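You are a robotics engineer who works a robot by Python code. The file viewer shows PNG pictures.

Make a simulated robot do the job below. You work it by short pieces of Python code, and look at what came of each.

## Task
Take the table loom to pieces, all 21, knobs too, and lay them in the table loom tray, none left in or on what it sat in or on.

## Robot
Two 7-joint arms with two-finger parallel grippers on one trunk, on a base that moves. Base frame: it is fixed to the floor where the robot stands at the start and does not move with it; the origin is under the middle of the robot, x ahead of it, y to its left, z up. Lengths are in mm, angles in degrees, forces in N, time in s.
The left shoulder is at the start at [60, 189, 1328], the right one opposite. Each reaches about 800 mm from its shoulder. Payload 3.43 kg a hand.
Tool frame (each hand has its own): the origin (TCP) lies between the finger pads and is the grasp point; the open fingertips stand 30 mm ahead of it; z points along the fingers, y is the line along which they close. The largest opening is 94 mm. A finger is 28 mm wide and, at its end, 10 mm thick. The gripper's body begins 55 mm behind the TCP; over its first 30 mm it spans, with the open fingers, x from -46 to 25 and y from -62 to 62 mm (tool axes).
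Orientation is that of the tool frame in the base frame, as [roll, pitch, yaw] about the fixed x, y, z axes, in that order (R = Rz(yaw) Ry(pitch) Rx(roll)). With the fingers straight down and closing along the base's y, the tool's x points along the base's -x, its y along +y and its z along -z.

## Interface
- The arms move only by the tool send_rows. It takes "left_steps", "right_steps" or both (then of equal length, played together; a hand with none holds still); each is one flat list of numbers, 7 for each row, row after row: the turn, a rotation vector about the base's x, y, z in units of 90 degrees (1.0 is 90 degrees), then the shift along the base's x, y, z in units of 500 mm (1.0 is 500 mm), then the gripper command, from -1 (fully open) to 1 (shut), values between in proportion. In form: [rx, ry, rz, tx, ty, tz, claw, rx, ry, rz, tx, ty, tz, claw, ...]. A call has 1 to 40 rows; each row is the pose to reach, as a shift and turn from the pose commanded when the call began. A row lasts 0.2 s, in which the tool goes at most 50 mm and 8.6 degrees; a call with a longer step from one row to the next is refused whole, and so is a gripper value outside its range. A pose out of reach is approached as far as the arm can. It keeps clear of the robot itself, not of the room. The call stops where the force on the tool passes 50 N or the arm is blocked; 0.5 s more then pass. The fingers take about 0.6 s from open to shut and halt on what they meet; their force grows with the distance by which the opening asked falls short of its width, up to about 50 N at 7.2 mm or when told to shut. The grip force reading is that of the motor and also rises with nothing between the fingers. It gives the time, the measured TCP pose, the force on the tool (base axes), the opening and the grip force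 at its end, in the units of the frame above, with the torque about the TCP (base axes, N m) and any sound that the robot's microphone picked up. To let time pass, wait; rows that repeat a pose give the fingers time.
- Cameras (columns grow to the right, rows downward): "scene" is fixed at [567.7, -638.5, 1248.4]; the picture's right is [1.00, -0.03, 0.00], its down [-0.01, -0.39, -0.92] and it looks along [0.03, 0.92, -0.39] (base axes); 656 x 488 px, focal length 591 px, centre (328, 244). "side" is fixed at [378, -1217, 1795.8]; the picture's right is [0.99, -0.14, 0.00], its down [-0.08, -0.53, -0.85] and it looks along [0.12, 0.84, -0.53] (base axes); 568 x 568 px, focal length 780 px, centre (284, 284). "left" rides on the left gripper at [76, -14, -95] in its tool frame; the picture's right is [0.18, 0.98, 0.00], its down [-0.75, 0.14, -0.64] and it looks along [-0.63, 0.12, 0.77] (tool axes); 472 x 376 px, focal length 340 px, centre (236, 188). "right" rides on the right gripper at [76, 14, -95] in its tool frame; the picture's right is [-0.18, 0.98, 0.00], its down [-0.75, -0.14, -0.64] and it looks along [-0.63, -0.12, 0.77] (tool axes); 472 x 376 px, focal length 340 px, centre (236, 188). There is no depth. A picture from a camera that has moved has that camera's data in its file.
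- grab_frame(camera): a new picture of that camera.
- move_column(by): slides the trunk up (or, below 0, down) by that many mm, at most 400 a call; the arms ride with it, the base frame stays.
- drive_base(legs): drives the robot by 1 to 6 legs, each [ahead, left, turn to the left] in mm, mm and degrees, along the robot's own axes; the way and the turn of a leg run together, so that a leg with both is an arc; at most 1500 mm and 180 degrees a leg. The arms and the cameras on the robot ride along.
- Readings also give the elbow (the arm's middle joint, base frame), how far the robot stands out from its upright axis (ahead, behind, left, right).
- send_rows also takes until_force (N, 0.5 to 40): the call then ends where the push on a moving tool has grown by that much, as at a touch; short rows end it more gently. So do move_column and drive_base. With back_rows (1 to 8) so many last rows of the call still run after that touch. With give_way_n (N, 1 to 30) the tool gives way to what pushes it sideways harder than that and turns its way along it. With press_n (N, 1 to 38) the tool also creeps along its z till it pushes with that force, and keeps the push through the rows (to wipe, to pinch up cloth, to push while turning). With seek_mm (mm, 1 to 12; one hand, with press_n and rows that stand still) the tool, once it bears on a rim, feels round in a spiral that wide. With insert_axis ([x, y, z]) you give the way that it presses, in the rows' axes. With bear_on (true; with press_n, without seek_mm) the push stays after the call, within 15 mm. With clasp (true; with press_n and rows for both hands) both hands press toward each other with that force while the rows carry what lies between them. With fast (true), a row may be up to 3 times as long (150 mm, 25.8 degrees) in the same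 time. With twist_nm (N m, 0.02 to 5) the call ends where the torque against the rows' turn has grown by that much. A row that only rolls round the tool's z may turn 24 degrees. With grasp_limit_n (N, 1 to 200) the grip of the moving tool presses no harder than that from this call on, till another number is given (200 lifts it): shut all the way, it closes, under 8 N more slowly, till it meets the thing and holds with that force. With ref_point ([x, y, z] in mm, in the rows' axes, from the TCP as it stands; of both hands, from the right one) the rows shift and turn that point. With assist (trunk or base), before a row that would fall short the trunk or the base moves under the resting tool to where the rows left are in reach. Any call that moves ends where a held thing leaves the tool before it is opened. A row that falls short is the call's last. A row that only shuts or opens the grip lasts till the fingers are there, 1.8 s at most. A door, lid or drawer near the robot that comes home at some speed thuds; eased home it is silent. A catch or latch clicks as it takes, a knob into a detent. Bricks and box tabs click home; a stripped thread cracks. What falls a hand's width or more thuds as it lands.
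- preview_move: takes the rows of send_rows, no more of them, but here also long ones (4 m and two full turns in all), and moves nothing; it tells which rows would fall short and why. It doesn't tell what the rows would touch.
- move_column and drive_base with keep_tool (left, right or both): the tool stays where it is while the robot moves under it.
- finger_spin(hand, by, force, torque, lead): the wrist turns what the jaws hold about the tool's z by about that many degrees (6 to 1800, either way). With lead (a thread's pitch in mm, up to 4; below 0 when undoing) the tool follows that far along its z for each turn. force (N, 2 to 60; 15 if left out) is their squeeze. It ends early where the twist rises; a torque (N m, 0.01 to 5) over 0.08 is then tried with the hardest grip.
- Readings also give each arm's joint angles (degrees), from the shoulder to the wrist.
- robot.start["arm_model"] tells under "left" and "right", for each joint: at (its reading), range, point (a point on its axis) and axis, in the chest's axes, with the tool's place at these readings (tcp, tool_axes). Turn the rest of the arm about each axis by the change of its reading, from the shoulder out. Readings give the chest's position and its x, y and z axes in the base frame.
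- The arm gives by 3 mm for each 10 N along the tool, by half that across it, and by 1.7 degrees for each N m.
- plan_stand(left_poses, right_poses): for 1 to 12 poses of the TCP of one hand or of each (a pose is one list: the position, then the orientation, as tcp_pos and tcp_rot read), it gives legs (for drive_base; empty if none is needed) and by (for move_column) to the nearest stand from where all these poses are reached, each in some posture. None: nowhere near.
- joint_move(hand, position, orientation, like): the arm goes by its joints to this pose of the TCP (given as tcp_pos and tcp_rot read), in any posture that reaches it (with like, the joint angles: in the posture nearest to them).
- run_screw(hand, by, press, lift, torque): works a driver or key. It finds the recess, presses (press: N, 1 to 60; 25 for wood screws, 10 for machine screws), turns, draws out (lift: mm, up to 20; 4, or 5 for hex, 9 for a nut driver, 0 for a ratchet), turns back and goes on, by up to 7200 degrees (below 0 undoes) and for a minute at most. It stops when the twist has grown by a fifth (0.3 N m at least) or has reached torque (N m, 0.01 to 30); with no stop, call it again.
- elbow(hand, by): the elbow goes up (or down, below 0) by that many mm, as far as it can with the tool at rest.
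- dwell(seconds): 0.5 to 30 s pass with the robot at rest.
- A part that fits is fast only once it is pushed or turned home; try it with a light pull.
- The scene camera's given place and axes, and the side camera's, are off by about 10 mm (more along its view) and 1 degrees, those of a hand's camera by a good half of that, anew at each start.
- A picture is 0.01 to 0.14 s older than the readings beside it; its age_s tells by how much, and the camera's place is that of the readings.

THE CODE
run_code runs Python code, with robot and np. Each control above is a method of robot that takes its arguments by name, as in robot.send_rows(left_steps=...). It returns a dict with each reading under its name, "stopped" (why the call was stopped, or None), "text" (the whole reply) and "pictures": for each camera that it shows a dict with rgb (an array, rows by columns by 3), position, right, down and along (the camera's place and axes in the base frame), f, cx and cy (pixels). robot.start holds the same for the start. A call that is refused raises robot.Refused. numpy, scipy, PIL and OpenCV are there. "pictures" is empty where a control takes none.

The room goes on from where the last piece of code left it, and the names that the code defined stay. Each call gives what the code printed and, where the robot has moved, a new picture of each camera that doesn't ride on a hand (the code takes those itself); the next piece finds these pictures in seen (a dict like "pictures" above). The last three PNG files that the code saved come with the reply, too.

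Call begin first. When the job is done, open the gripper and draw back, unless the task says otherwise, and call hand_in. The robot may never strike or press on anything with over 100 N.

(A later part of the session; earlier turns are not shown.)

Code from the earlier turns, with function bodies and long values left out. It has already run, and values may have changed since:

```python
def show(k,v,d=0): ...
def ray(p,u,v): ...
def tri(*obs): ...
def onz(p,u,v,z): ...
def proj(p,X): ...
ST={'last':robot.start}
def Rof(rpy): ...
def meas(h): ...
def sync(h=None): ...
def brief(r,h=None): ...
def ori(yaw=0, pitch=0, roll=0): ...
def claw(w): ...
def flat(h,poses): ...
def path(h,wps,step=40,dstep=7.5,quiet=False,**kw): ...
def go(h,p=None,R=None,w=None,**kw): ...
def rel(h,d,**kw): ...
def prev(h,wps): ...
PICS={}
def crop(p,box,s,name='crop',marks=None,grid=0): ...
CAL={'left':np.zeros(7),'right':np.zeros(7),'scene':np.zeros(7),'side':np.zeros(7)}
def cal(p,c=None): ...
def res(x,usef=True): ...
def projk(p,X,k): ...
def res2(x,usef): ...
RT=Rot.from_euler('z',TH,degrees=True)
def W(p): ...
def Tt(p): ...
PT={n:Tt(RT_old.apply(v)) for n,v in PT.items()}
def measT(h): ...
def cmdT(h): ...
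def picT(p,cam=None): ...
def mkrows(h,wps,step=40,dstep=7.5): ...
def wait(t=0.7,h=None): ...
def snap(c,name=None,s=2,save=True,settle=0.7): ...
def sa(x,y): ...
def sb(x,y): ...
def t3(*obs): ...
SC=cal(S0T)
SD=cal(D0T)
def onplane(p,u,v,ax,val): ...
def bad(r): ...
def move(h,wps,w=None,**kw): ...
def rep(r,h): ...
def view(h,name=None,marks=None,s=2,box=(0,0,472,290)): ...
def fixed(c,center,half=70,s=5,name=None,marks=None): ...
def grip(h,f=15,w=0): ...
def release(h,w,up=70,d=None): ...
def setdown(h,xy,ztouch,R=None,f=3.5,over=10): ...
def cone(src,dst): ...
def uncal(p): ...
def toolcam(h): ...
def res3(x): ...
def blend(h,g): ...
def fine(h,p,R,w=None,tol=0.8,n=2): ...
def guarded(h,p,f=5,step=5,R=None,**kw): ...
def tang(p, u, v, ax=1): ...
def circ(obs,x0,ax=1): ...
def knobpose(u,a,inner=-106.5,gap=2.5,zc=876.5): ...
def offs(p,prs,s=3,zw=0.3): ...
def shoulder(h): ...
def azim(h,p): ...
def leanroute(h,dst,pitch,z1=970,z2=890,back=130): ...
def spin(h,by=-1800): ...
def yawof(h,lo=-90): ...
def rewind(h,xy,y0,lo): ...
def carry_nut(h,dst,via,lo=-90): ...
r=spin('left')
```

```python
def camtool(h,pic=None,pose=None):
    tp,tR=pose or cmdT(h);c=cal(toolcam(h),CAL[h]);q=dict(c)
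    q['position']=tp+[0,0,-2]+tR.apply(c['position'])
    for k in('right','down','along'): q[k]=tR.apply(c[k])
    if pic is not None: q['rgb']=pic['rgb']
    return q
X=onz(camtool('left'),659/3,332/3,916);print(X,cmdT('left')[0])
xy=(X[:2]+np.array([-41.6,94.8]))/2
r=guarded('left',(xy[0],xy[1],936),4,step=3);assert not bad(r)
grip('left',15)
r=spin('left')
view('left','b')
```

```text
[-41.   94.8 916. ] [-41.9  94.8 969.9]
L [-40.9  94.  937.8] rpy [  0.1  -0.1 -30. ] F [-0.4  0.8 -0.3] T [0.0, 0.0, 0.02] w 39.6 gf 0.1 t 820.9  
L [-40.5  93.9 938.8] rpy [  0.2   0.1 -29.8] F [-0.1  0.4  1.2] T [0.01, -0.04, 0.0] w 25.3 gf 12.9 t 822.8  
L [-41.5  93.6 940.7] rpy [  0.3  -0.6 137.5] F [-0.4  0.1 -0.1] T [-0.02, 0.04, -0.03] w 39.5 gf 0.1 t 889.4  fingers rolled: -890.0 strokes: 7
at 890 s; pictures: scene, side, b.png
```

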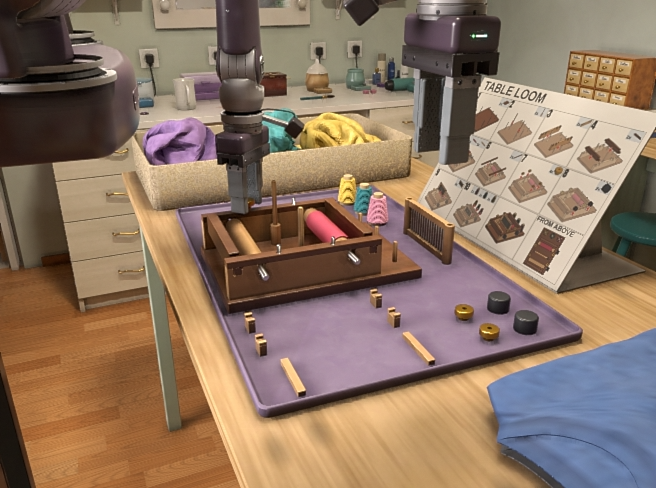

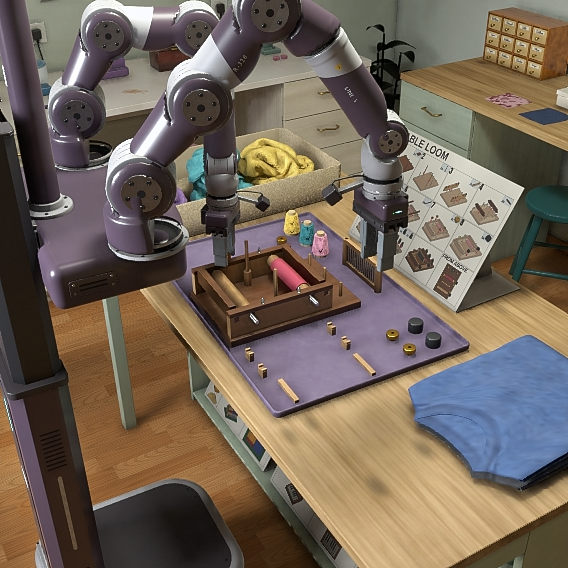

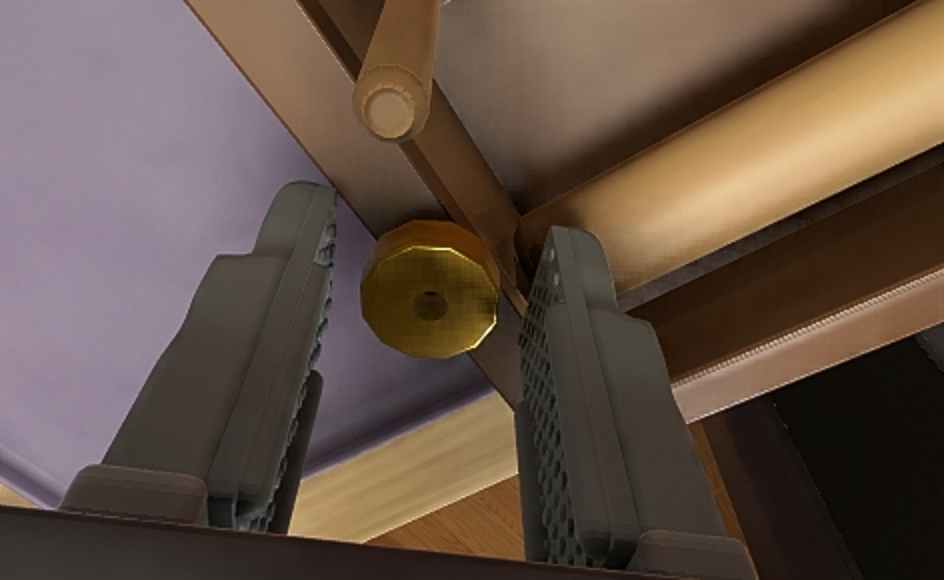

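```python
rewind('left',(-41.2,94.5),-30,-120)
r=spin('left')
view('left','a')
if r['stopped'] and 'come off' in r['stopped']:
    carry_nut('left',(170,170),(20,190),lo=-120)
    view('left','b')
```

```text
L [-41.6  94.5 939.7] rpy [  0.    0.1 -30.2] F [-0.2  0.4  0.9] T [0.01, -0.03, -0.01] w 39.5 gf 0.1 t 897.1  
L [-41.6  94.3 948.2] rpy [ -0.1   0.4 -79.2] F [ 0.8  0.5 -0.2] T [0.03, -0.02, 0.0] w 24.6 gf 9.7 t 931.8 STOP:it has come off its thread and is still held fingers rolled: -670.0 strokes: 4 stopped: it has come off its thread and is still held
L [-41.7  93.1 970.8] rpy [ -0.1   0.4 -79.2] F [-0.2  0.7 -0.5] T [-0.02, 0.02, 0.0] w 24.6 gf 9.6 t 934.9  
far from aim 184.0137138762629
L [  -6.5  152.2 1008.9] rpy [  0.1   0.5 -55. ] F [-0.6  0.8  0.3] T [0.01, -0.03, 0.01] w 24.6 gf 10.2 t 936.6  left hand out of reach, approached as far as the arm can: row 6 (row 6: joint 5 at its end (1 is at the shoulder); short by 7.0 mm and 2.0 degrees)
Traceback (most recent call last):
  File "code62", line 6, in <module>
    carry_nut('left',(170,170),(20,190),lo=-120)
    ~~~~~~~~~^^^^^^^^^^^^^^^^^^^^^^^^^^^^^^^^^^^
  File "code56", line 12, in carry_nut
    move(h,[((p[0],p[1],1010),None),((via[0],via[1],1010),ori(yaw/2)),((dst[0],dst[1],960),ori(0))],step=30)
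    ~~~~^^^^^^^^^^^^^^^^^^^^^^^^^^^^^^^^^^^^^^^^^^^^^^^^^^^^^^^^^^^^^^^^^^^^^^^^^^^^^^^^^^^^^^^^^^^^^^^^^^^^
  File "code19", line 18, in move
    if bad(r): rep(r,h);raise RuntimeError('move failed')
                        ^^^^^^^^^^^^^^^^^^^^^^^^^^^^^^^^^
RuntimeError: move failed
at 937 s; pictures: scene, side, a.png
```

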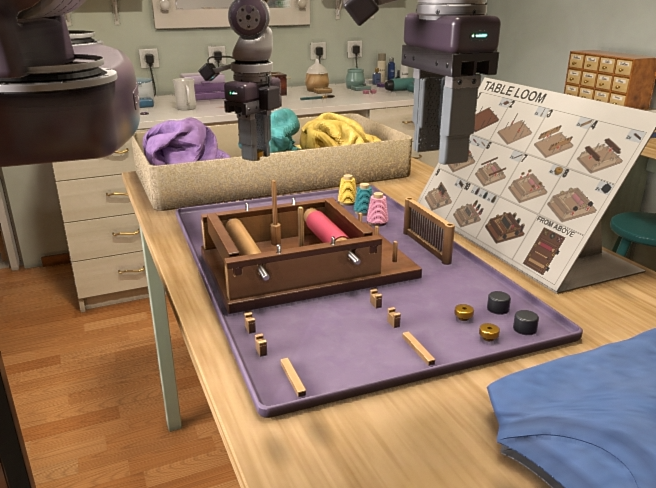

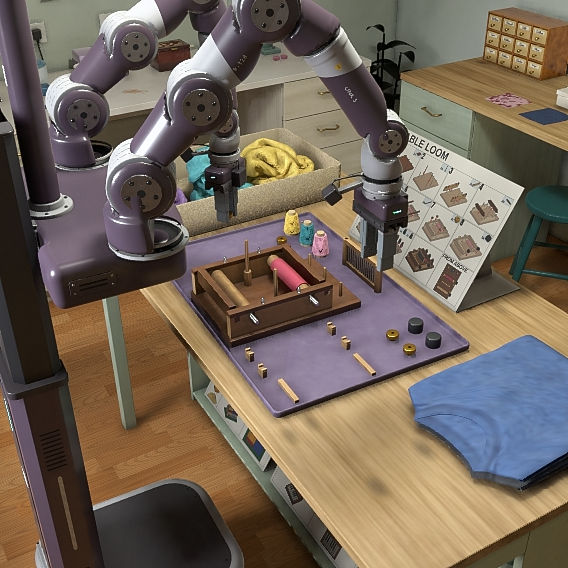

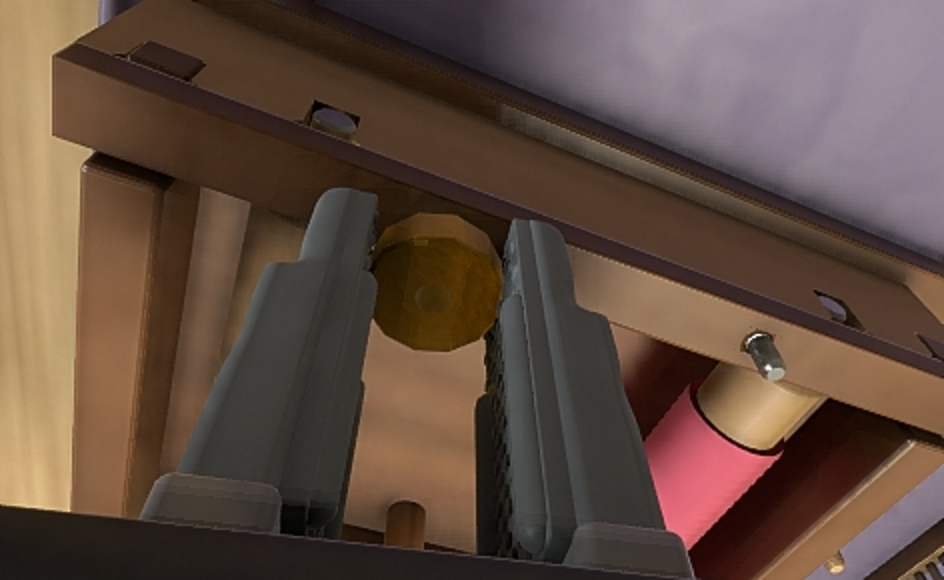

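```python
print(ST['last']['left_joint angles'],ST['last']['right_joint angles'],ST['last']['chest position'],ST['last']['trunk travel left (down, up)'])
sync('left');prev('left',[((-6.5,152,1090),None)])
prev('left',[((60,152,1010),None),((170,170,960),ori(0))])
```

```text
[-3.1, 45.5, -0.5, 133.3, 165.2, -1.8, 142.8] [19.9, 37.8, -11.3, 118.5, 0.1, 35.0, -20.0] [199.4, 75.6, 1285.4] [-857.0, 133.0]
left hand would fall short: row 1 (row 1: joint 5 at its end (1 is at the shoulder); short by 75.0 mm and 0.0 degrees; another posture of the arm reaches the last pose; with assist the robot looks for a place from which the rows are in reach)
left hand would fall short: row 1, 2, 3, 4 (row 1: joint 5 at its end (1 is at the shoulder); short by 62.0 mm and 0.0 degrees; another posture of the arm reaches the last pose; with assist the robot looks for a place from which the rows are in reach)
at 937 s; pictures: scene, side
```

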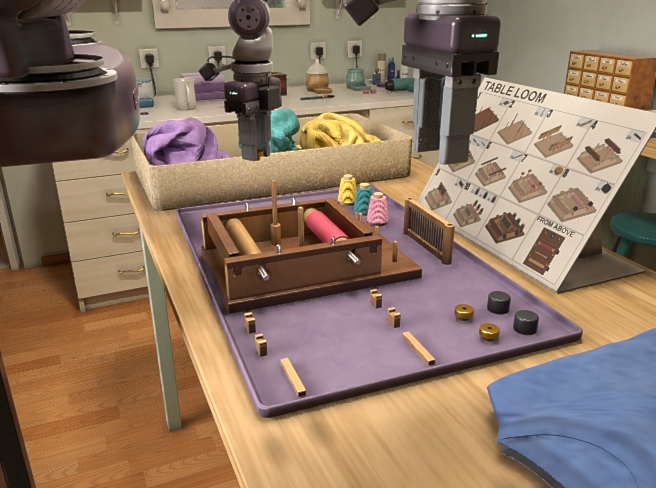

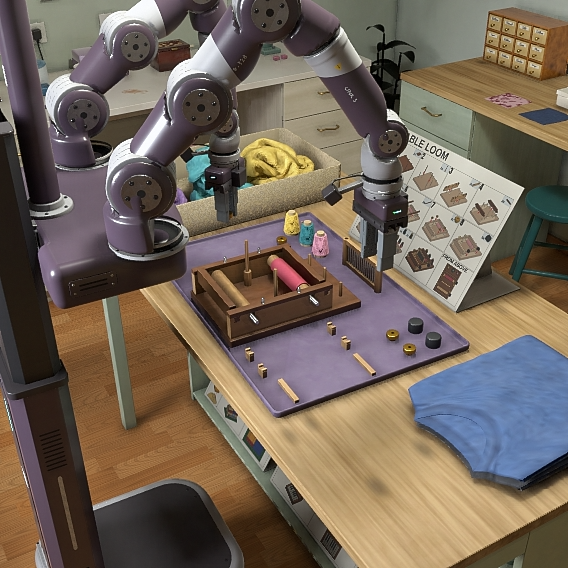

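```python
r=robot.move_column(by=70);ST['last']=r;sync()
def jmove(h,p,R,like):
    r=robot.joint_move(hand=h,position=[float(x) for x in W(p)],orientation=[float(x) for x in (RT*R).as_euler('xyz',degrees=True)],like=like);ST['last']=r;wait(0.5);sync(h);rep(r,h);print(r[h+'_joint angles']);return r
p,R=measT('left')
r=jmove('left',p+[20,0,0],ori(-55),[-3,45,0,128,0,7,-22])
view('left')
```

```text
Traceback (most recent call last):
  File "code64", line 6, in <module>
    r=jmove('left',p+[20,0,0],ori(-55),[-3,45,0,128,0,7,-22])
  File "code64", line 4, in jmove
    r=robot.joint_move(hand=h,position=[float(x) for x in W(p)],orientation=[float(x) for x in (RT*R).as_euler('xyz',degrees=True)],like=like);ST['last']=r;wait(0.5);sync(h);rep(r,h);print(r[h+'_joint angles']);return r
Refused: it found no way there; nothing moved
at 938 s; pictures: scene, side
```

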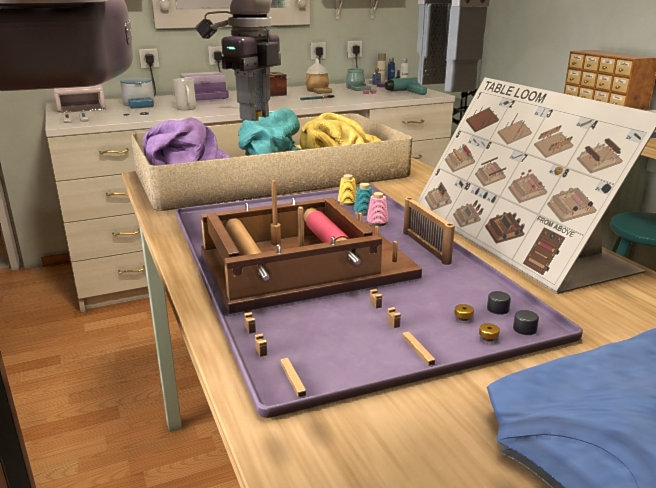

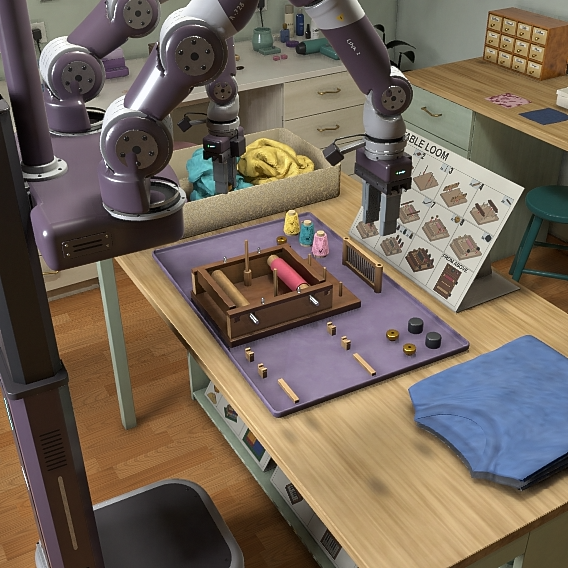

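```python
p,R=measT('left')
try:
    r=jmove('left',p+[30,0,0],ori(130),[-3,45,0,126,0,9,133])
except robot.Refused as e: print(e)
view('left')
```

```text
it found no way there; nothing moved
at 938 s; pictures: scene, side, left.png
```

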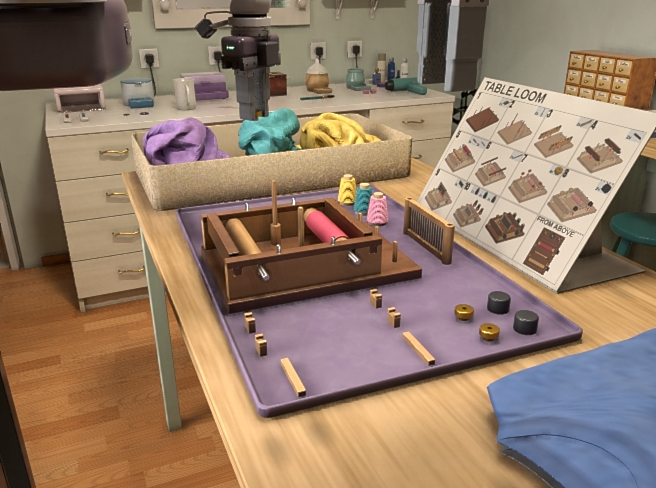

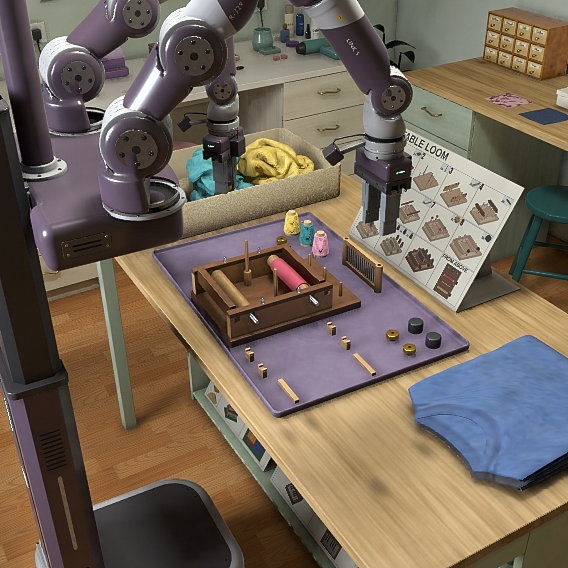

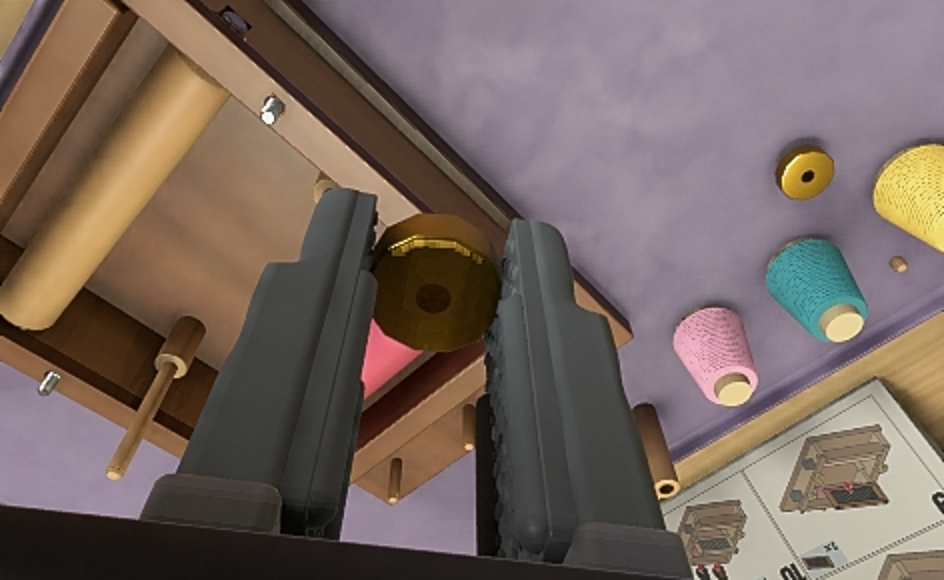

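```python
sync('left');p=cmdT('left')[0]+[-12,0,0]
prev('left',[(p,ori(-70)),(p,ori(-130))])
r=path('left',[(p,ori(-65)),(p,ori(-130))],dstep=6);print(r['left_joint angles'])
```

```text
every row is in reach
L [ -20.3  153.2 1079.5] rpy [   0.4   -0.3 -130.1] F [ 0.3  0.2 -0.9] T [0.03, -0.03, -0.02] w 24.6 gf 10.0 t 941.5  
[-2.4, 42.0, 5.2, 133.0, 131.5, 0.7, 100.7]
at 941 s; pictures: scene, side
```

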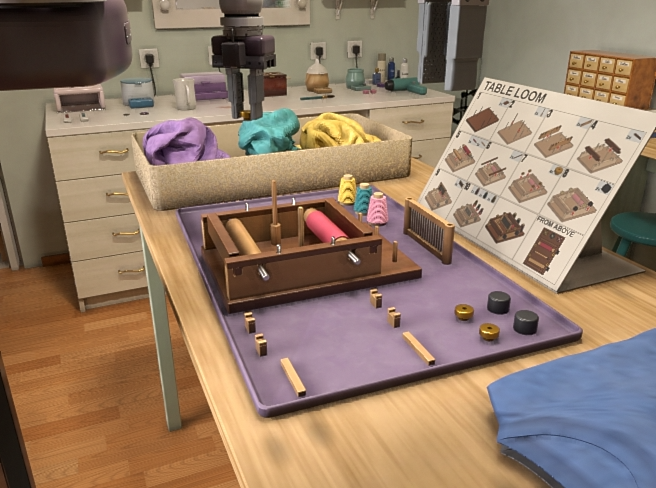

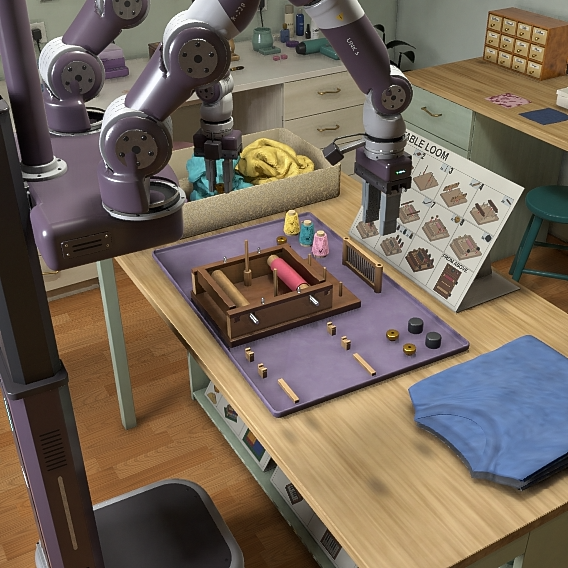

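```python
r=path('left',[(p,ori(-200)),(p,ori(-270))],dstep=7);print(r['left_joint angles'])
r=path('left',[(p,ori(-320)),(p,ori(-360))],dstep=7);print(r['left_joint angles'])
prev('left',[((60,165,1050),None),((170,170,960),ori(0)),((170,170,860),ori(0))])
```

```text
L [ -19.1  151.3 1081.3] rpy [ 0.4 -0.1 89.7] F [-0.1 -0.2 -1. ] T [0.02, -0.05, -0.01] w 24.6 gf 10.2 t 945.9  
[-3.2, 45.9, -2.1, 136.6, 59.6, -0.1, 33.2]
L [ -18.9  153.4 1079.5] rpy [0.3 0.  0.2] F [ 0.2 -0.9 -0.3] T [0.01, 0.02, -0.01] w 24.6 gf 10.3 t 949.3  
[-3.0, 47.4, -4.8, 138.1, 15.7, -0.8, -12.6]
every row is in reach
at 949 s; pictures: scene, side
```

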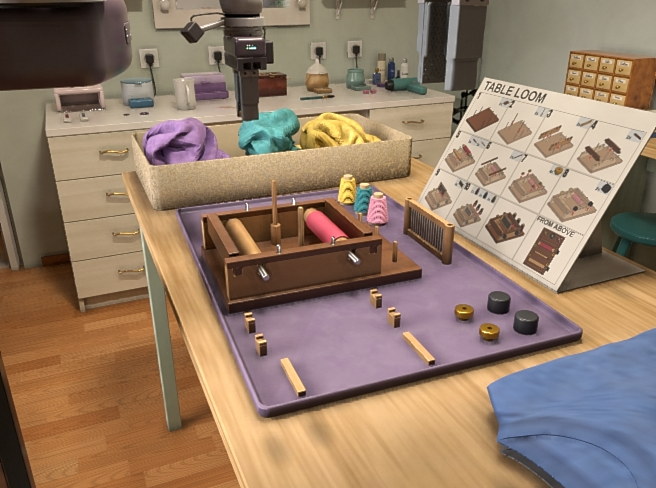

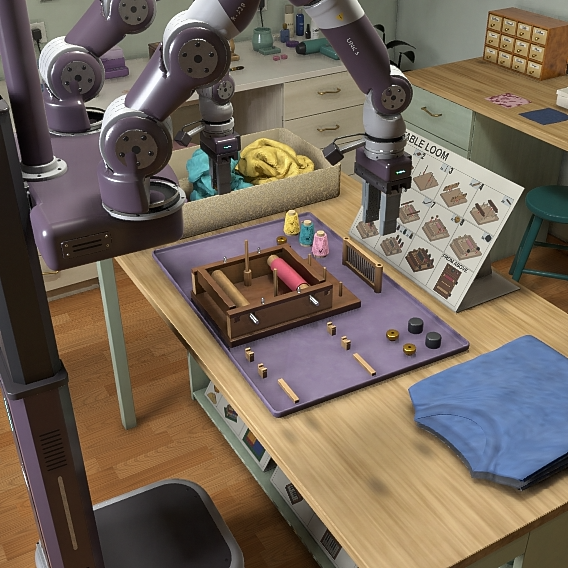

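```python
r=robot.move_column(by=-45);ST['last']=r;wait(0.5);sync()
move('left',[((60,165,1020),ori(0)),((170,170,960),ori(0))],step=30)
setdown('left',(170,170),859,ori(0))
release('left',40,up=80)
view('left','a')
move('left',[((100,140,1020),ori(0),40),((70,95,990),ori(0),0)],step=35)
fine('left',(70,95,944),ori(0),n=2)
r=guarded('left',(70,95,925),3.5,step=1.5);wait(0.5,'left')
sync('left');rel('left',(0,0,20))
print(ST['last']['left_joint angles'])
```

```text
L [169.6 170.6 869.5] rpy [-0.   0.  -0.3] F [-0.5  1.  -1.3] T [0.01, -0.03, 0.0] w 24.6 gf 9.4 t 956.4  
L [170.1 171.7 859.1] rpy [-0.   0.  -0.3] F [ 0.3 -0.2 -0.6] T [-0.01, 0.01, 0.03] w 24.6 gf 9.9 t 958.4 STOP:stopped in row 7 (left hand): the force on the tool changed by as much as was asked 
L [170.2 171.7 859.1] rpy [-0.   0.  -0.3] F [-0.9  0.3  0.3] T [0.01, 0.03, -0.01] w 39.5 gf 0.1 t 959.4  
L [169.1 171.5 939.8] rpy [-0.   0.  -0.3] F [ 0.5 -0.8 -0.7] T [-0.01, 0.01, 0.01] w 39.5 gf 0.2 t 962.4  
L [ 71.3  93.7 942.9] rpy [-0.2 -0.1 -0.1] F [0.2 0.3 0. ] T [0.0, 0.01, 0.04] w 0.0 gf 38.9 t 967.8  
L [ 70.8  95.8 935.6] rpy [-0.1 -0.3 -0.2] F [-0.2 -0.9  0.2] T [0.03, 0.01, -0.01] w 0.0 gf 38.3 t 970.2 STOP:stopped in row 9 (left hand): the force on the tool changed by as much as was asked 
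L [ 70.8  95.8 935.7] rpy [-0.1 -0.3 -0.2] F [-0.8 -0.1  0.7] T [0.01, 0.01, -0.04] w 0.0 gf 38.7 t 970.7  
L [ 69.3  95.6 955.8] rpy [-0.   0.1 -0.2] F [ 0.5 -0.7 -0.4] T [-0.03, 0.02, 0.02] w 0.0 gf 39.0 t 971.3  
[-10.8, 64.7, -3.0, 109.4, 0.4, 8.9, 10.1]
at 971 s; pictures: scene, side, a.png
```

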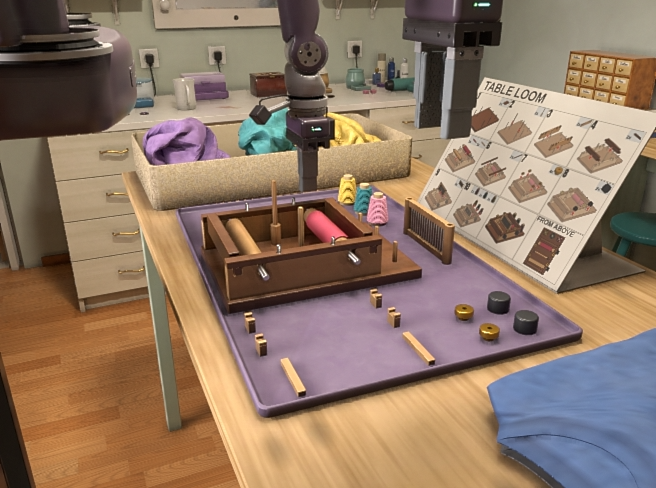

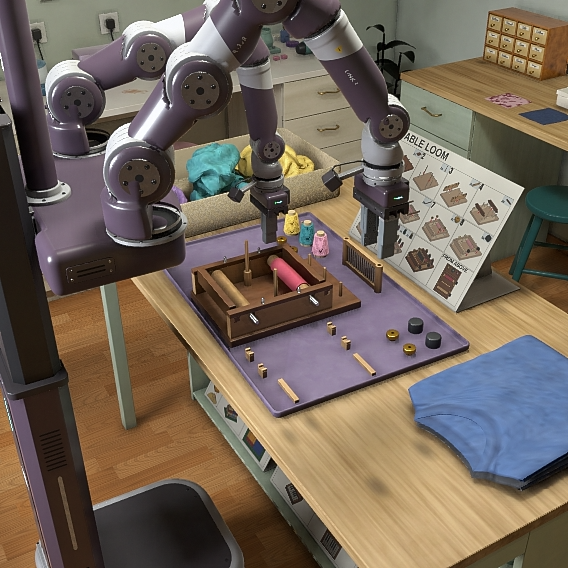

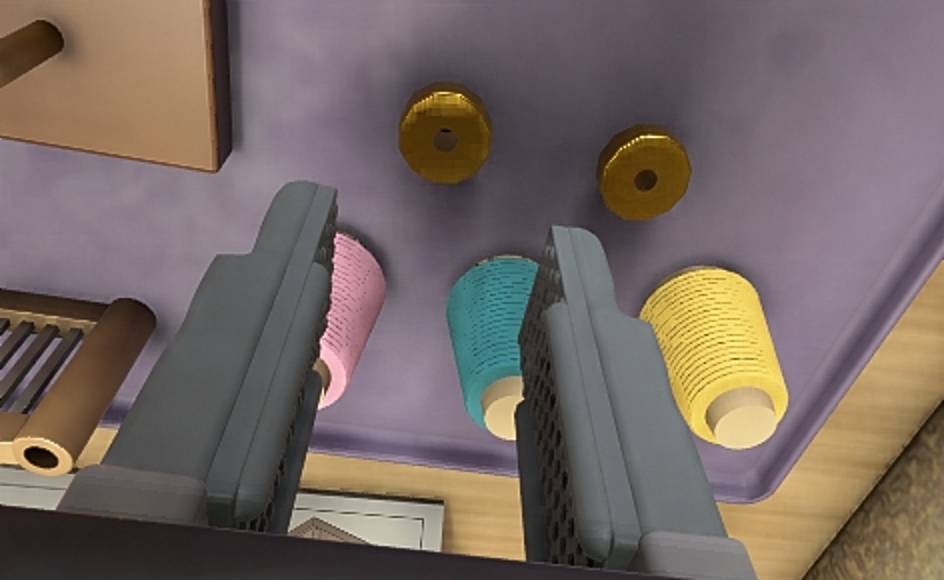

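```python
move('left',[((70,130,1030),ori(0),40),((80,280,1100),ori(0),40)])
move('right',[((70,-200,1050),ori(0),0),((70,-95,990),ori(0),0)],step=35)
fine('right',(70,-95,943),ori(0),n=2)
r=guarded('right',(70,-95,925),3.5,step=1.5);wait(0.5,'right');ZR=measT('right')[0][2]
sync('right');rel('right',(0,0,40),quiet=True)
move('right',[((24,-95,990),ori(0),23)],step=25)
fine('right',(24,-95,965),ori(0),n=2)
p=view('right',save:=None,s=3,marks=[(u,v,900) for u in(-20,0,20,60,90,120) for v in(-88,-102)])
```

```text
R [ 69.6 -96.1 943. ] rpy [-0.1 -0.1 -0. ] F [0.  0.  0.4] T [-0.0, -0.01, 0.0] w 0.0 gf 0.1 t 979.2  
R [ 69.  -94.2 934.6] rpy [-0.1 -0.1 -0. ] F [ 0.5  0.9 -0.5] T [-0.03, -0.01, -0.02] w 0.0 gf 0.0 t 981.4 STOP:stopped in row 8 (right hand): the force on the tool changed by as much as was asked 
R [ 69.  -94.2 934.7] rpy [-0.1 -0.1 -0. ] F [ 0.6  0.3 -0.1] T [0.02, 0.0, -0.01] w 0.0 gf 0.1 t 981.9  
R [ 22.8 -94.8 964.5] rpy [ 0.3 -0.1  0.1] F [ 0.6 -0.3  0.3] T [0.0, -0.02, 0.0] w 23.3 gf 0.2 t 986.1
at 987 s; pictures: scene, side, right.png
```

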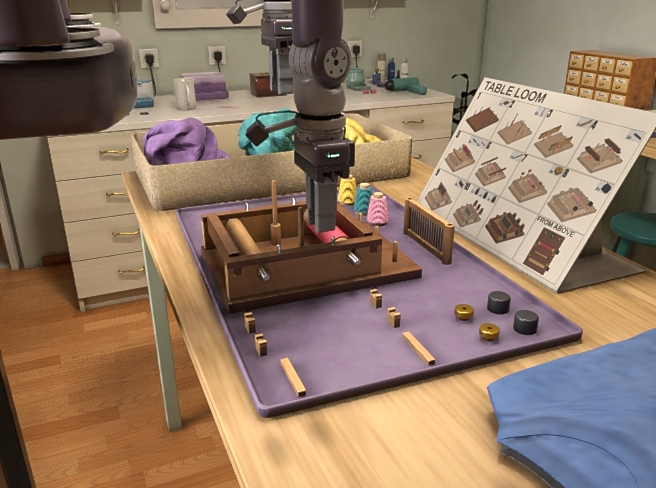

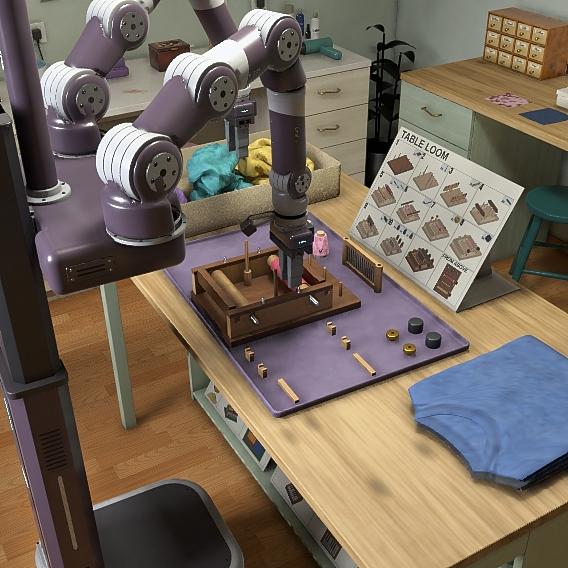

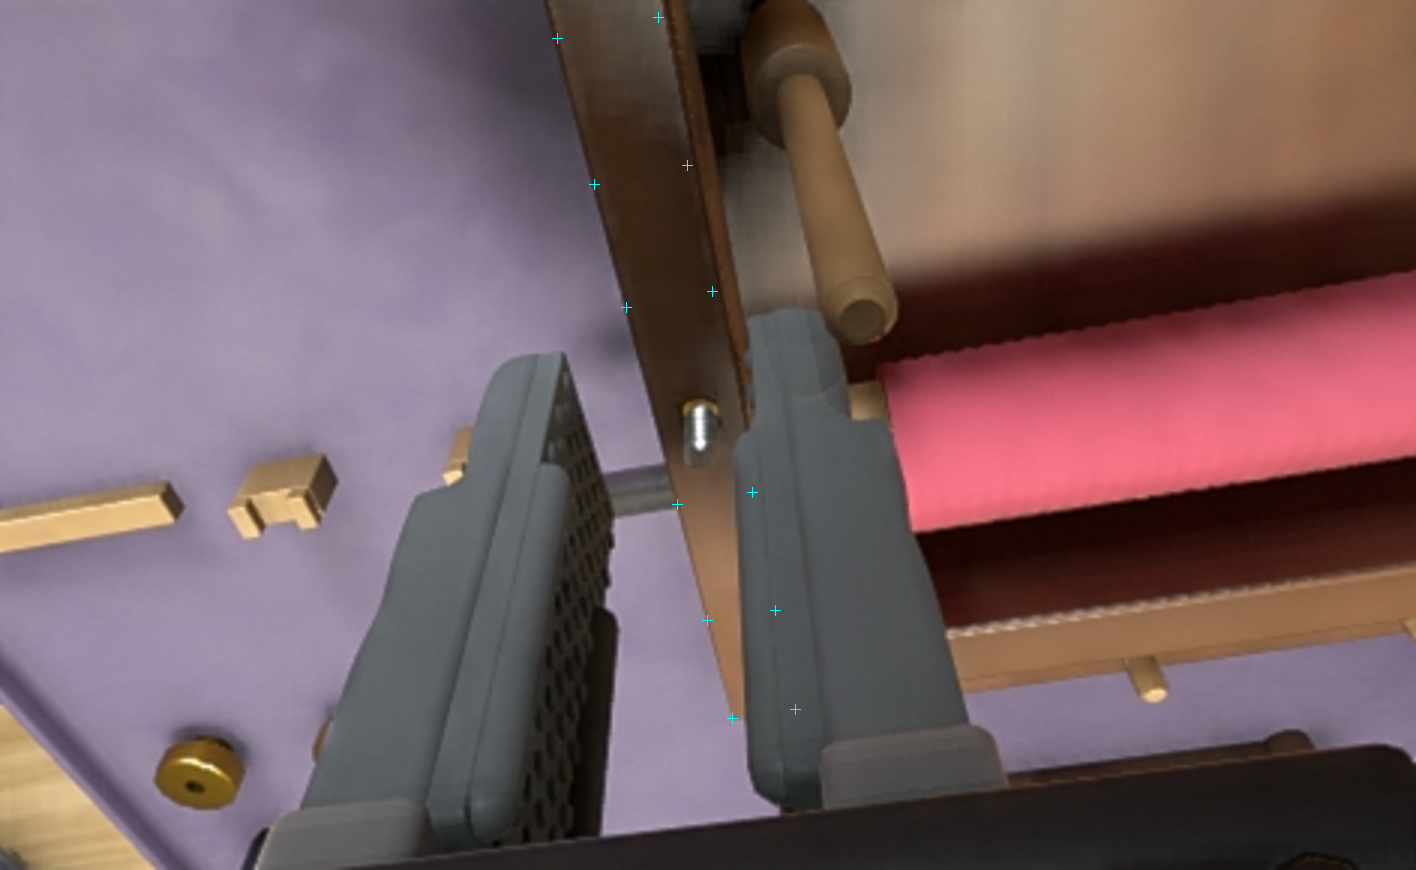

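```python
r=guarded('right',(24,-94.8,936),4,step=3);assert not bad(r)
fine('right',(24,-94.8,928.8),ori(0),n=2)
w=grip('right',20)
r=guarded('right',cmdT('right')[0]+[0,0,28],6,step=2)
view('right');fixed('scene',(0,-95,900),half=100,s=4)
```

```text
R [ 23.  -93.7 936.4] rpy [0.2 0.  0.1] F [-0.4 -0.5  0.4] T [-0.02, -0.0, -0.02] w 23.3 gf 0.1 t 989.2  
R [ 23.2 -95.8 928.2] rpy [0.2 0.1 0.1] F [ 0.3 -0.1 -0.5] T [0.01, -0.03, 0.03] w 23.3 gf 0.1 t 991.8  
R [ 22.9 -95.5 928.3] rpy [ 0.1  0.  -0.1] F [ 0.9 -0.8  1.6] T [0.03, -0.07, 0.0] w 15.2 gf 17.2 t 993.1  
R [ 25.3 -94.7 956.4] rpy [ 0.1  0.  -0.1] F [-0.2  0.5  0.1] T [-0.02, -0.0, -0.01] w 15.2 gf 17.0 t 996.3
at 997 s; pictures: scene, side, right.png, scene.png
```

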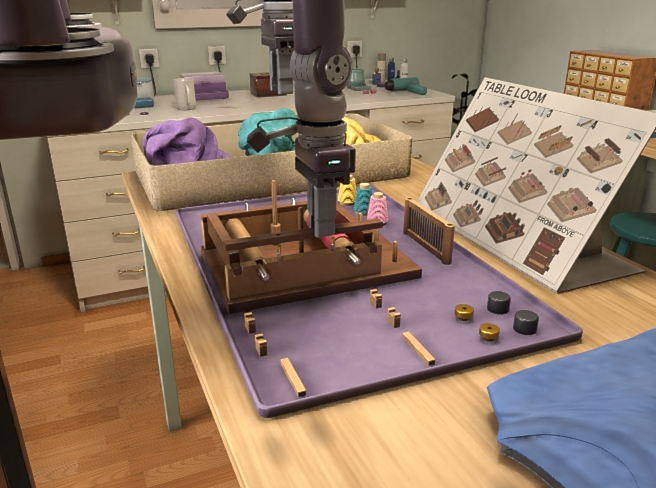

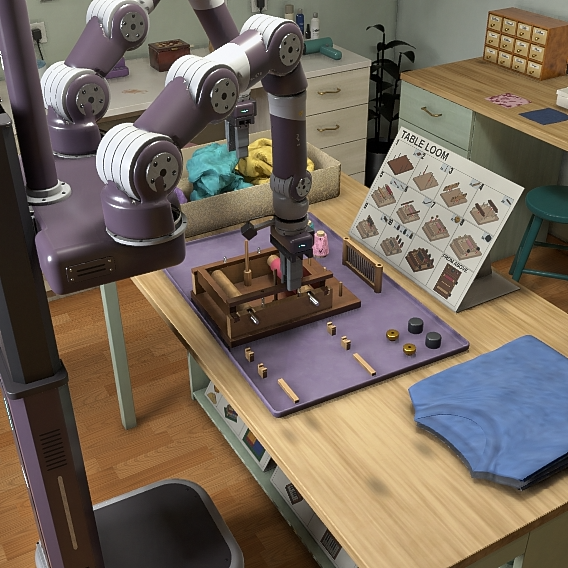

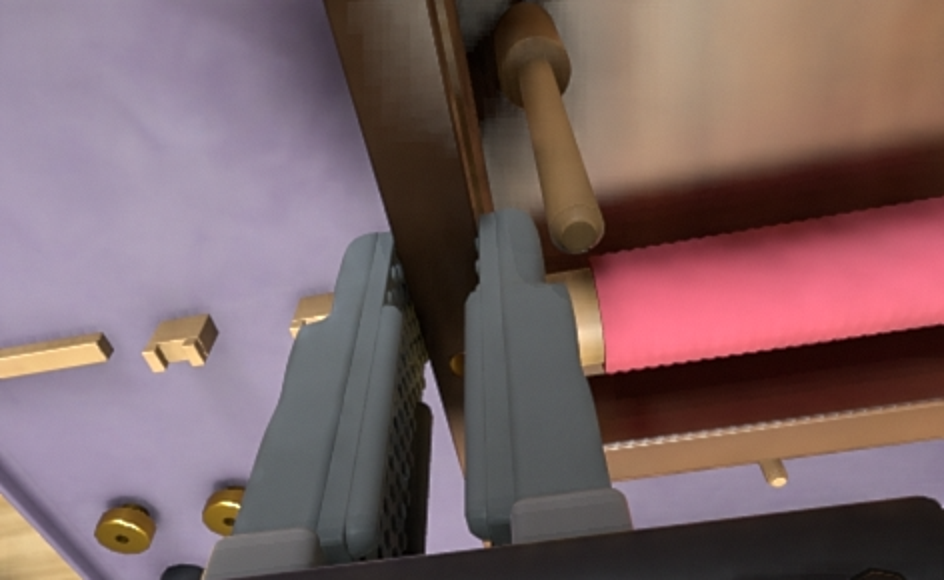

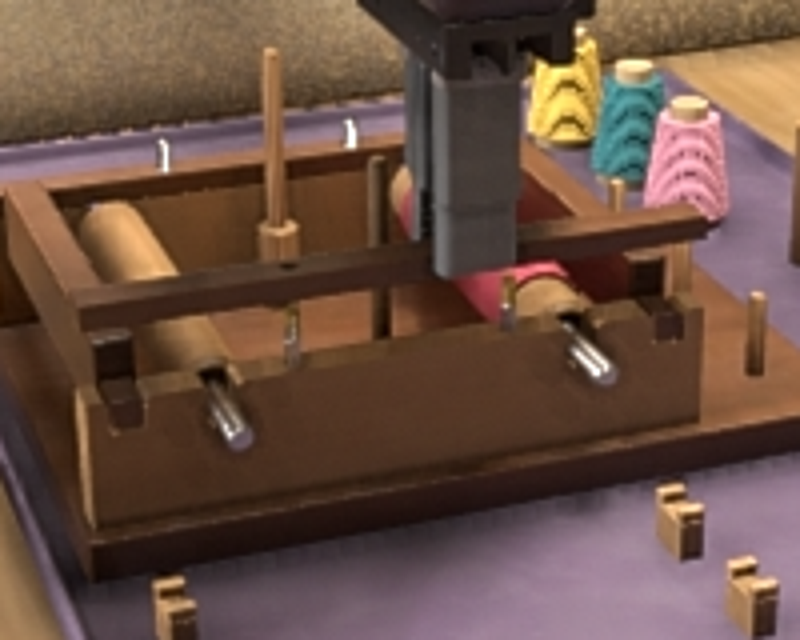

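```python
move('right',[((25,-130,965),ori(0)),((30,-306,950),ori(0))],step=25)
setdown('right',(30,-306),864.5,ori(0))
release('right',26,up=80)
move('right',[((40,-200,1030),ori(0),23),((50,0,1030),ori(0),23),((24,95,1020),ori(0),23)],step=35)
fine('right',(24,95,985),ori(0),n=2)
p=view('right',s=3,marks=[(u,v,900) for u in(-20,0,20,60,90,120) for v in(88,102)])
print(ST['last']['right_joint angles'])
```

```text
R [  29.1 -305.8  873.4] rpy [-0.   0.   0.1] F [ 0.   0.4 -0.6] T [-0.02, -0.0, -0.01] w 15.2 gf 17.3 t 1002.4  
R [  30.5 -304.3  865.4] rpy [-0.   0.   0.1] F [0.3 0.1 0.6] T [0.02, 0.0, -0.01] w 15.2 gf 16.8 t 1004.1 STOP:stopped in row 6 (right hand): the force on the tool changed by as much as was asked 
R [  30.3 -304.   865.7] rpy [ 0.   0.1 -0.4] F [0.2 0.6 0.3] T [-0.02, -0.03, 0.03] w 26.3 gf 0.0 t 1005.3  
R [  29.2 -306.7  948.9] rpy [-0.1  0.  -0.4] F [-0.9  0.5 -0.5] T [-0.02, 0.02, -0.02] w 26.3 gf 0.0 t 1008.1  
R [ 24.1  94.6 983.3] rpy [ 0.2  0.4 -0. ] F [ 0.9  0.5 -0.8] T [0.03, -0.01, 0.01] w 23.0 gf 0.1 t 1014.3  
[-43.1, 56.3, 14.4, 83.1, 0.8, 26.2, 42.4]
at 1015 s; pictures: scene, side, right.png
```

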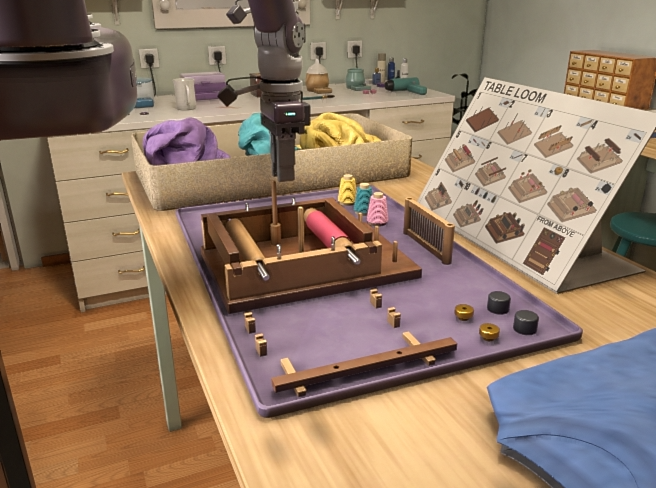

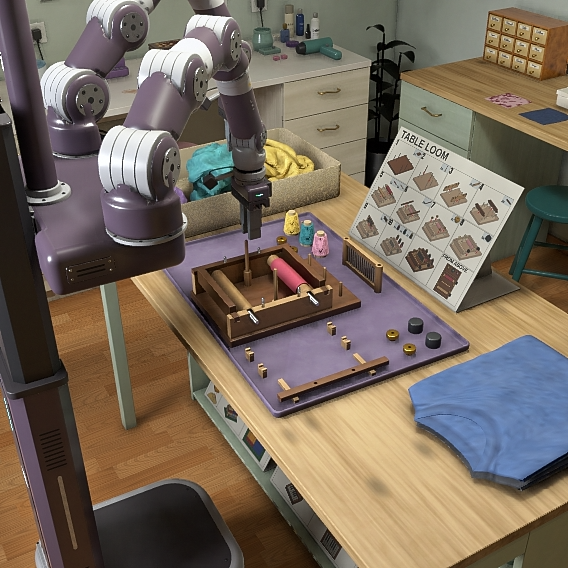

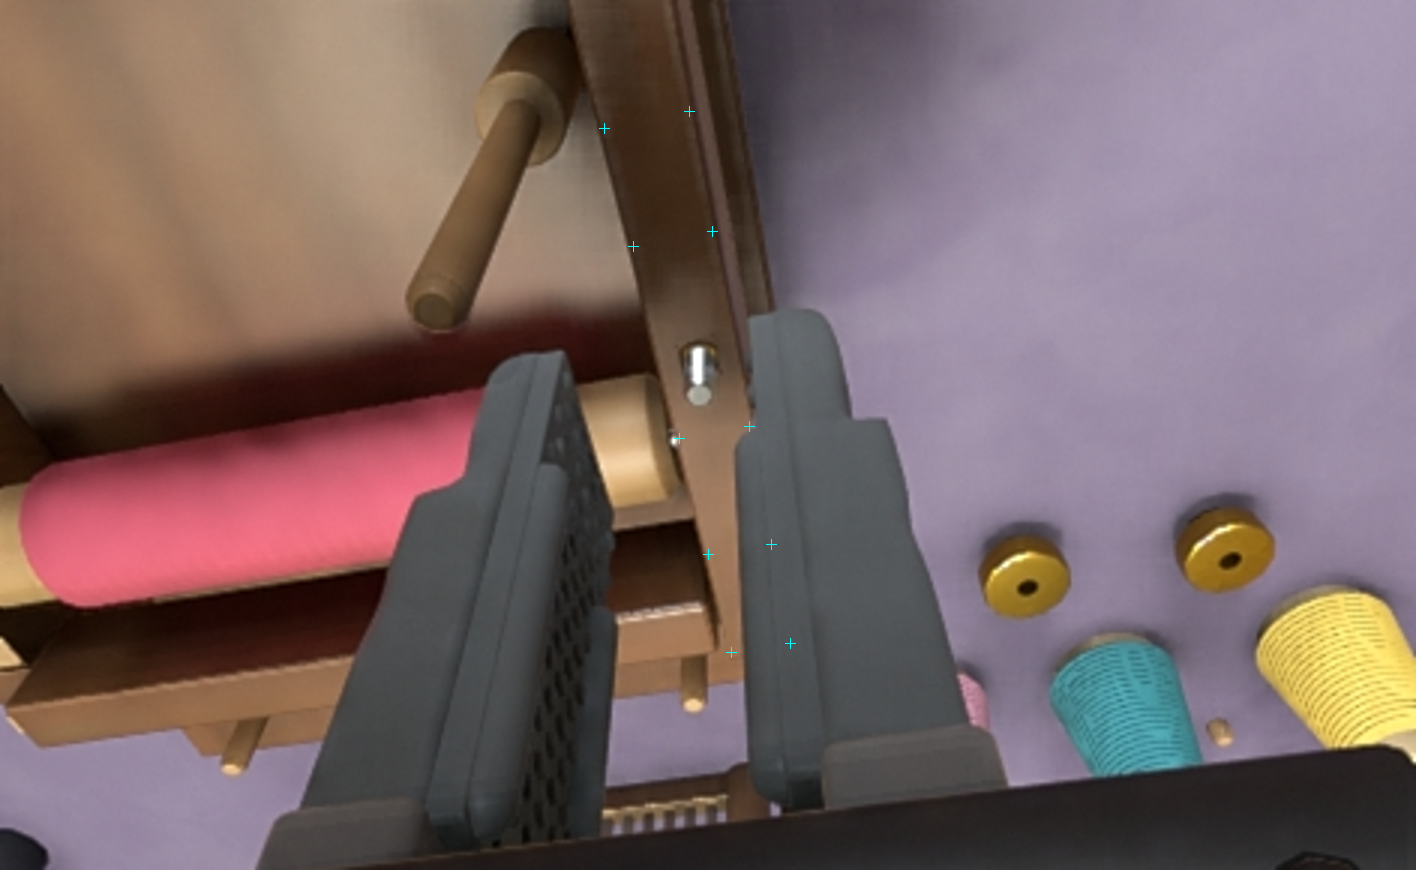

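```python
r=guarded('right',(24,94.6,936),4,step=3);assert not bad(r)
fine('right',(24,94.6,928.8),ori(0),n=2)
w=grip('right',20);assert 12<w<17
r=guarded('right',cmdT('right')[0]+[0,0,28],6,step=2);assert not bad(r)
fixed('side',(0,95,900),half=80,s=5)
assert ST['last']['right_gripper_width']>12
```

```text
R [ 23.3  93.8 935.6] rpy [ 0.2  0.4 -0. ] F [-0.7  0.1 -0.3] T [-0.02, -0.02, 0.02] w 23.0 gf 0.0 t 1018.7  
R [ 25.   94.8 928.9] rpy [-0.2  0.  -0. ] F [ 0.3 -0.9  1.3] T [-0.02, 0.04, -0.01] w 23.0 gf 0.1 t 1021.2  
R [ 23.9  94.2 928.5] rpy [-0.3  0.1 -0. ] F [ 1.  -0.  -0.3] T [-0.01, -0.02, 0.01] w 15.6 gf 18.2 t 1022.7  
R [ 25.2  94.6 957.5] rpy [-0.3  0.1 -0. ] F [ 0.  -0.2 -0.4] T [0.0, 0.01, -0.02] w 15.6 gf 18.5 t 1025.9
at 1026 s; pictures: scene, side, side.png
```

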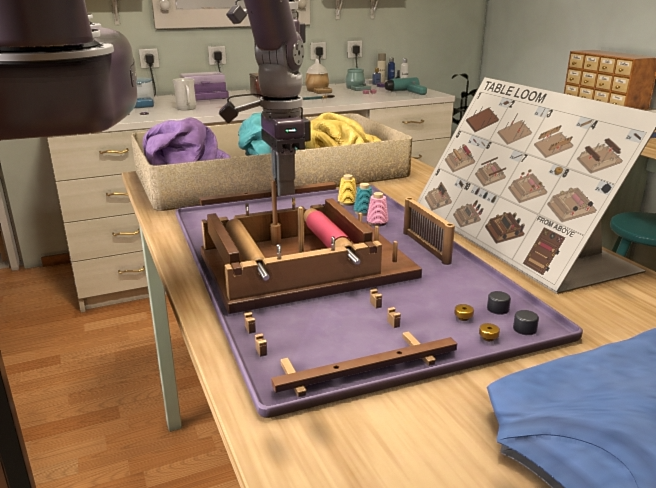

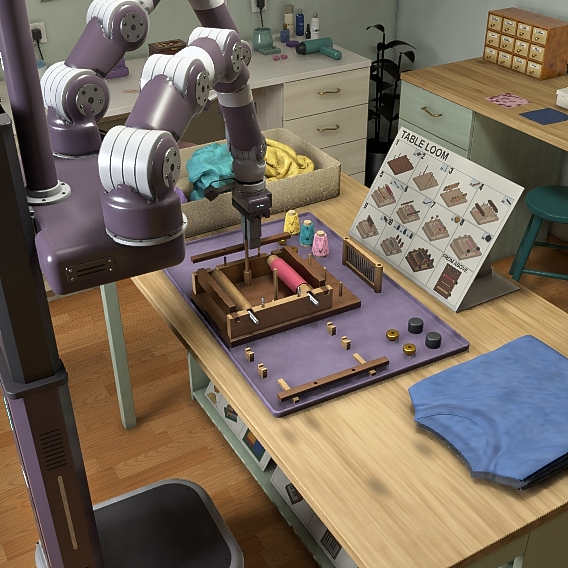

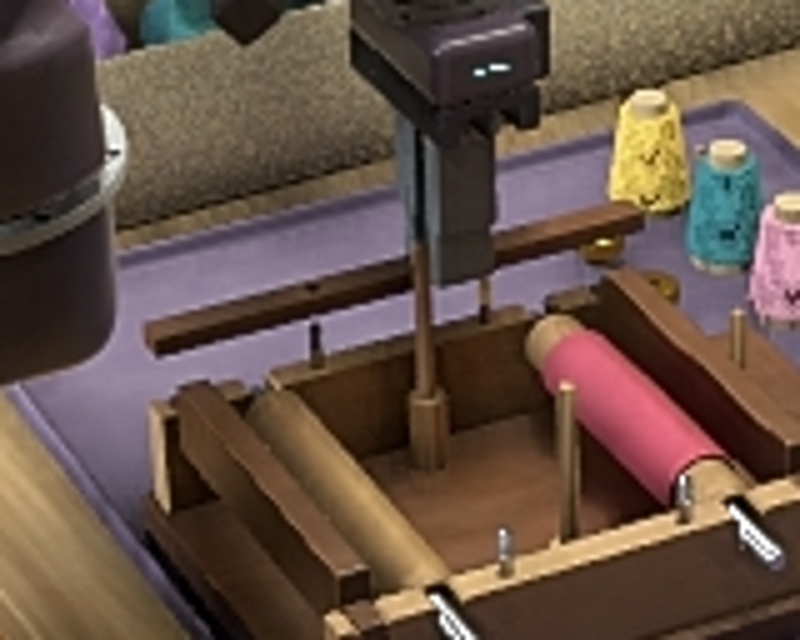

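```python
move('right',[((25,95,1025),ori(0)),((30,-150,1025),ori(0)),((30,-267,960),ori(0))],step=25)
setdown('right',(30,-267),865,ori(0))
release('right',25,up=80)
move('right',[((60,-320,1050),ori(0),40),((80,-340,1130),ori(0),40)])
p=PICS['L4']
print('rim',onz(p,1165/3,5/3,833),onz(p,1080/3,350/3,833),'inner foot',onz(p,1150/3,5/3,820))
print('basket foot',onz(p,1263/3,5/3,817),onz(p,1150/3,470/3,817))
print('basket top',tri((SC,150,172),(SD,118,224)),tri((SC,411,139),(SD,339,164)))
for z in (900,920,940): print(z,onz(p,1405/3,130/3,z),onz(p,1255/3,590/3,z))
move('left',[((105,120,1040),ori(-60),24),((105,20,1010),ori(-90),24)])
fine('left',(105,20,975),ori(-90),n=2)
view('left',marks=[(98,v,904) for v in(-85,-60,-30,0,30,60)]+[(112,v,904) for v in(-85,-60,-30,0,30,60)],s=3)
```

```text
R [  28.9 -267.2  875.4] rpy [ 0.  -0.1  0.1] F [-0.6 -0.1 -0.7] T [0.01, -0.0, 0.01] w 15.6 gf 18.6 t 1033.9  
R [  30.2 -268.   866.6] rpy [ 0.1 -0.1  0.1] F [ 1.1 -0.1  0.6] T [-0.03, -0.04, 0.02] w 15.6 gf 18.1 t 1035.9 STOP:stopped in row 7 (right hand): the force on the tool changed by as much as was asked 
R [  29.  -268.1  866.7] rpy [ 0.  -0.1  0.1] F [ 0.7 -0.1 -0.5] T [-0.0, -0.04, -0.01] w 25.6 gf 0.0 t 1037.0  
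R [  31.  -269.1  946.4] rpy [ 0.  -0.2  0.1] F [-0.6 -0.9 -0.8] T [0.01, 0.01, 0.02] w 25.6 gf 0.1 t 1039.9  
rim [-73.4 333.5 833. ] [ 48.1 333.7 833. ] inner foot [-73.  333.8 820. ]
basket foot [-75.3 375.7 817. ] [106.4 385.6 817. ]
basket top (array([-183. ,  426.2,  880.6]), array([9.1, 9.1])) (array([450.6, 425.2, 901.8]), array([0.6, 0.6]))
900 [-45.3 387.1 900. ] [117.4 395.2 900. ]
920 [-47.2 373.4 920. ] [105.5 381.  920. ]
940 [-49.1 359.7 940. ] [ 93.6 366.8 940. ]
L [104.1  20.6 975.8] rpy [ -0.1  -0.1 -89.8] F [0.8 0.1 0.4] T [0.01, 0.02, -0.01] w 24.8 gf 0.0 t 1047.7
at 1048 s; pictures: scene, side, left.png
```

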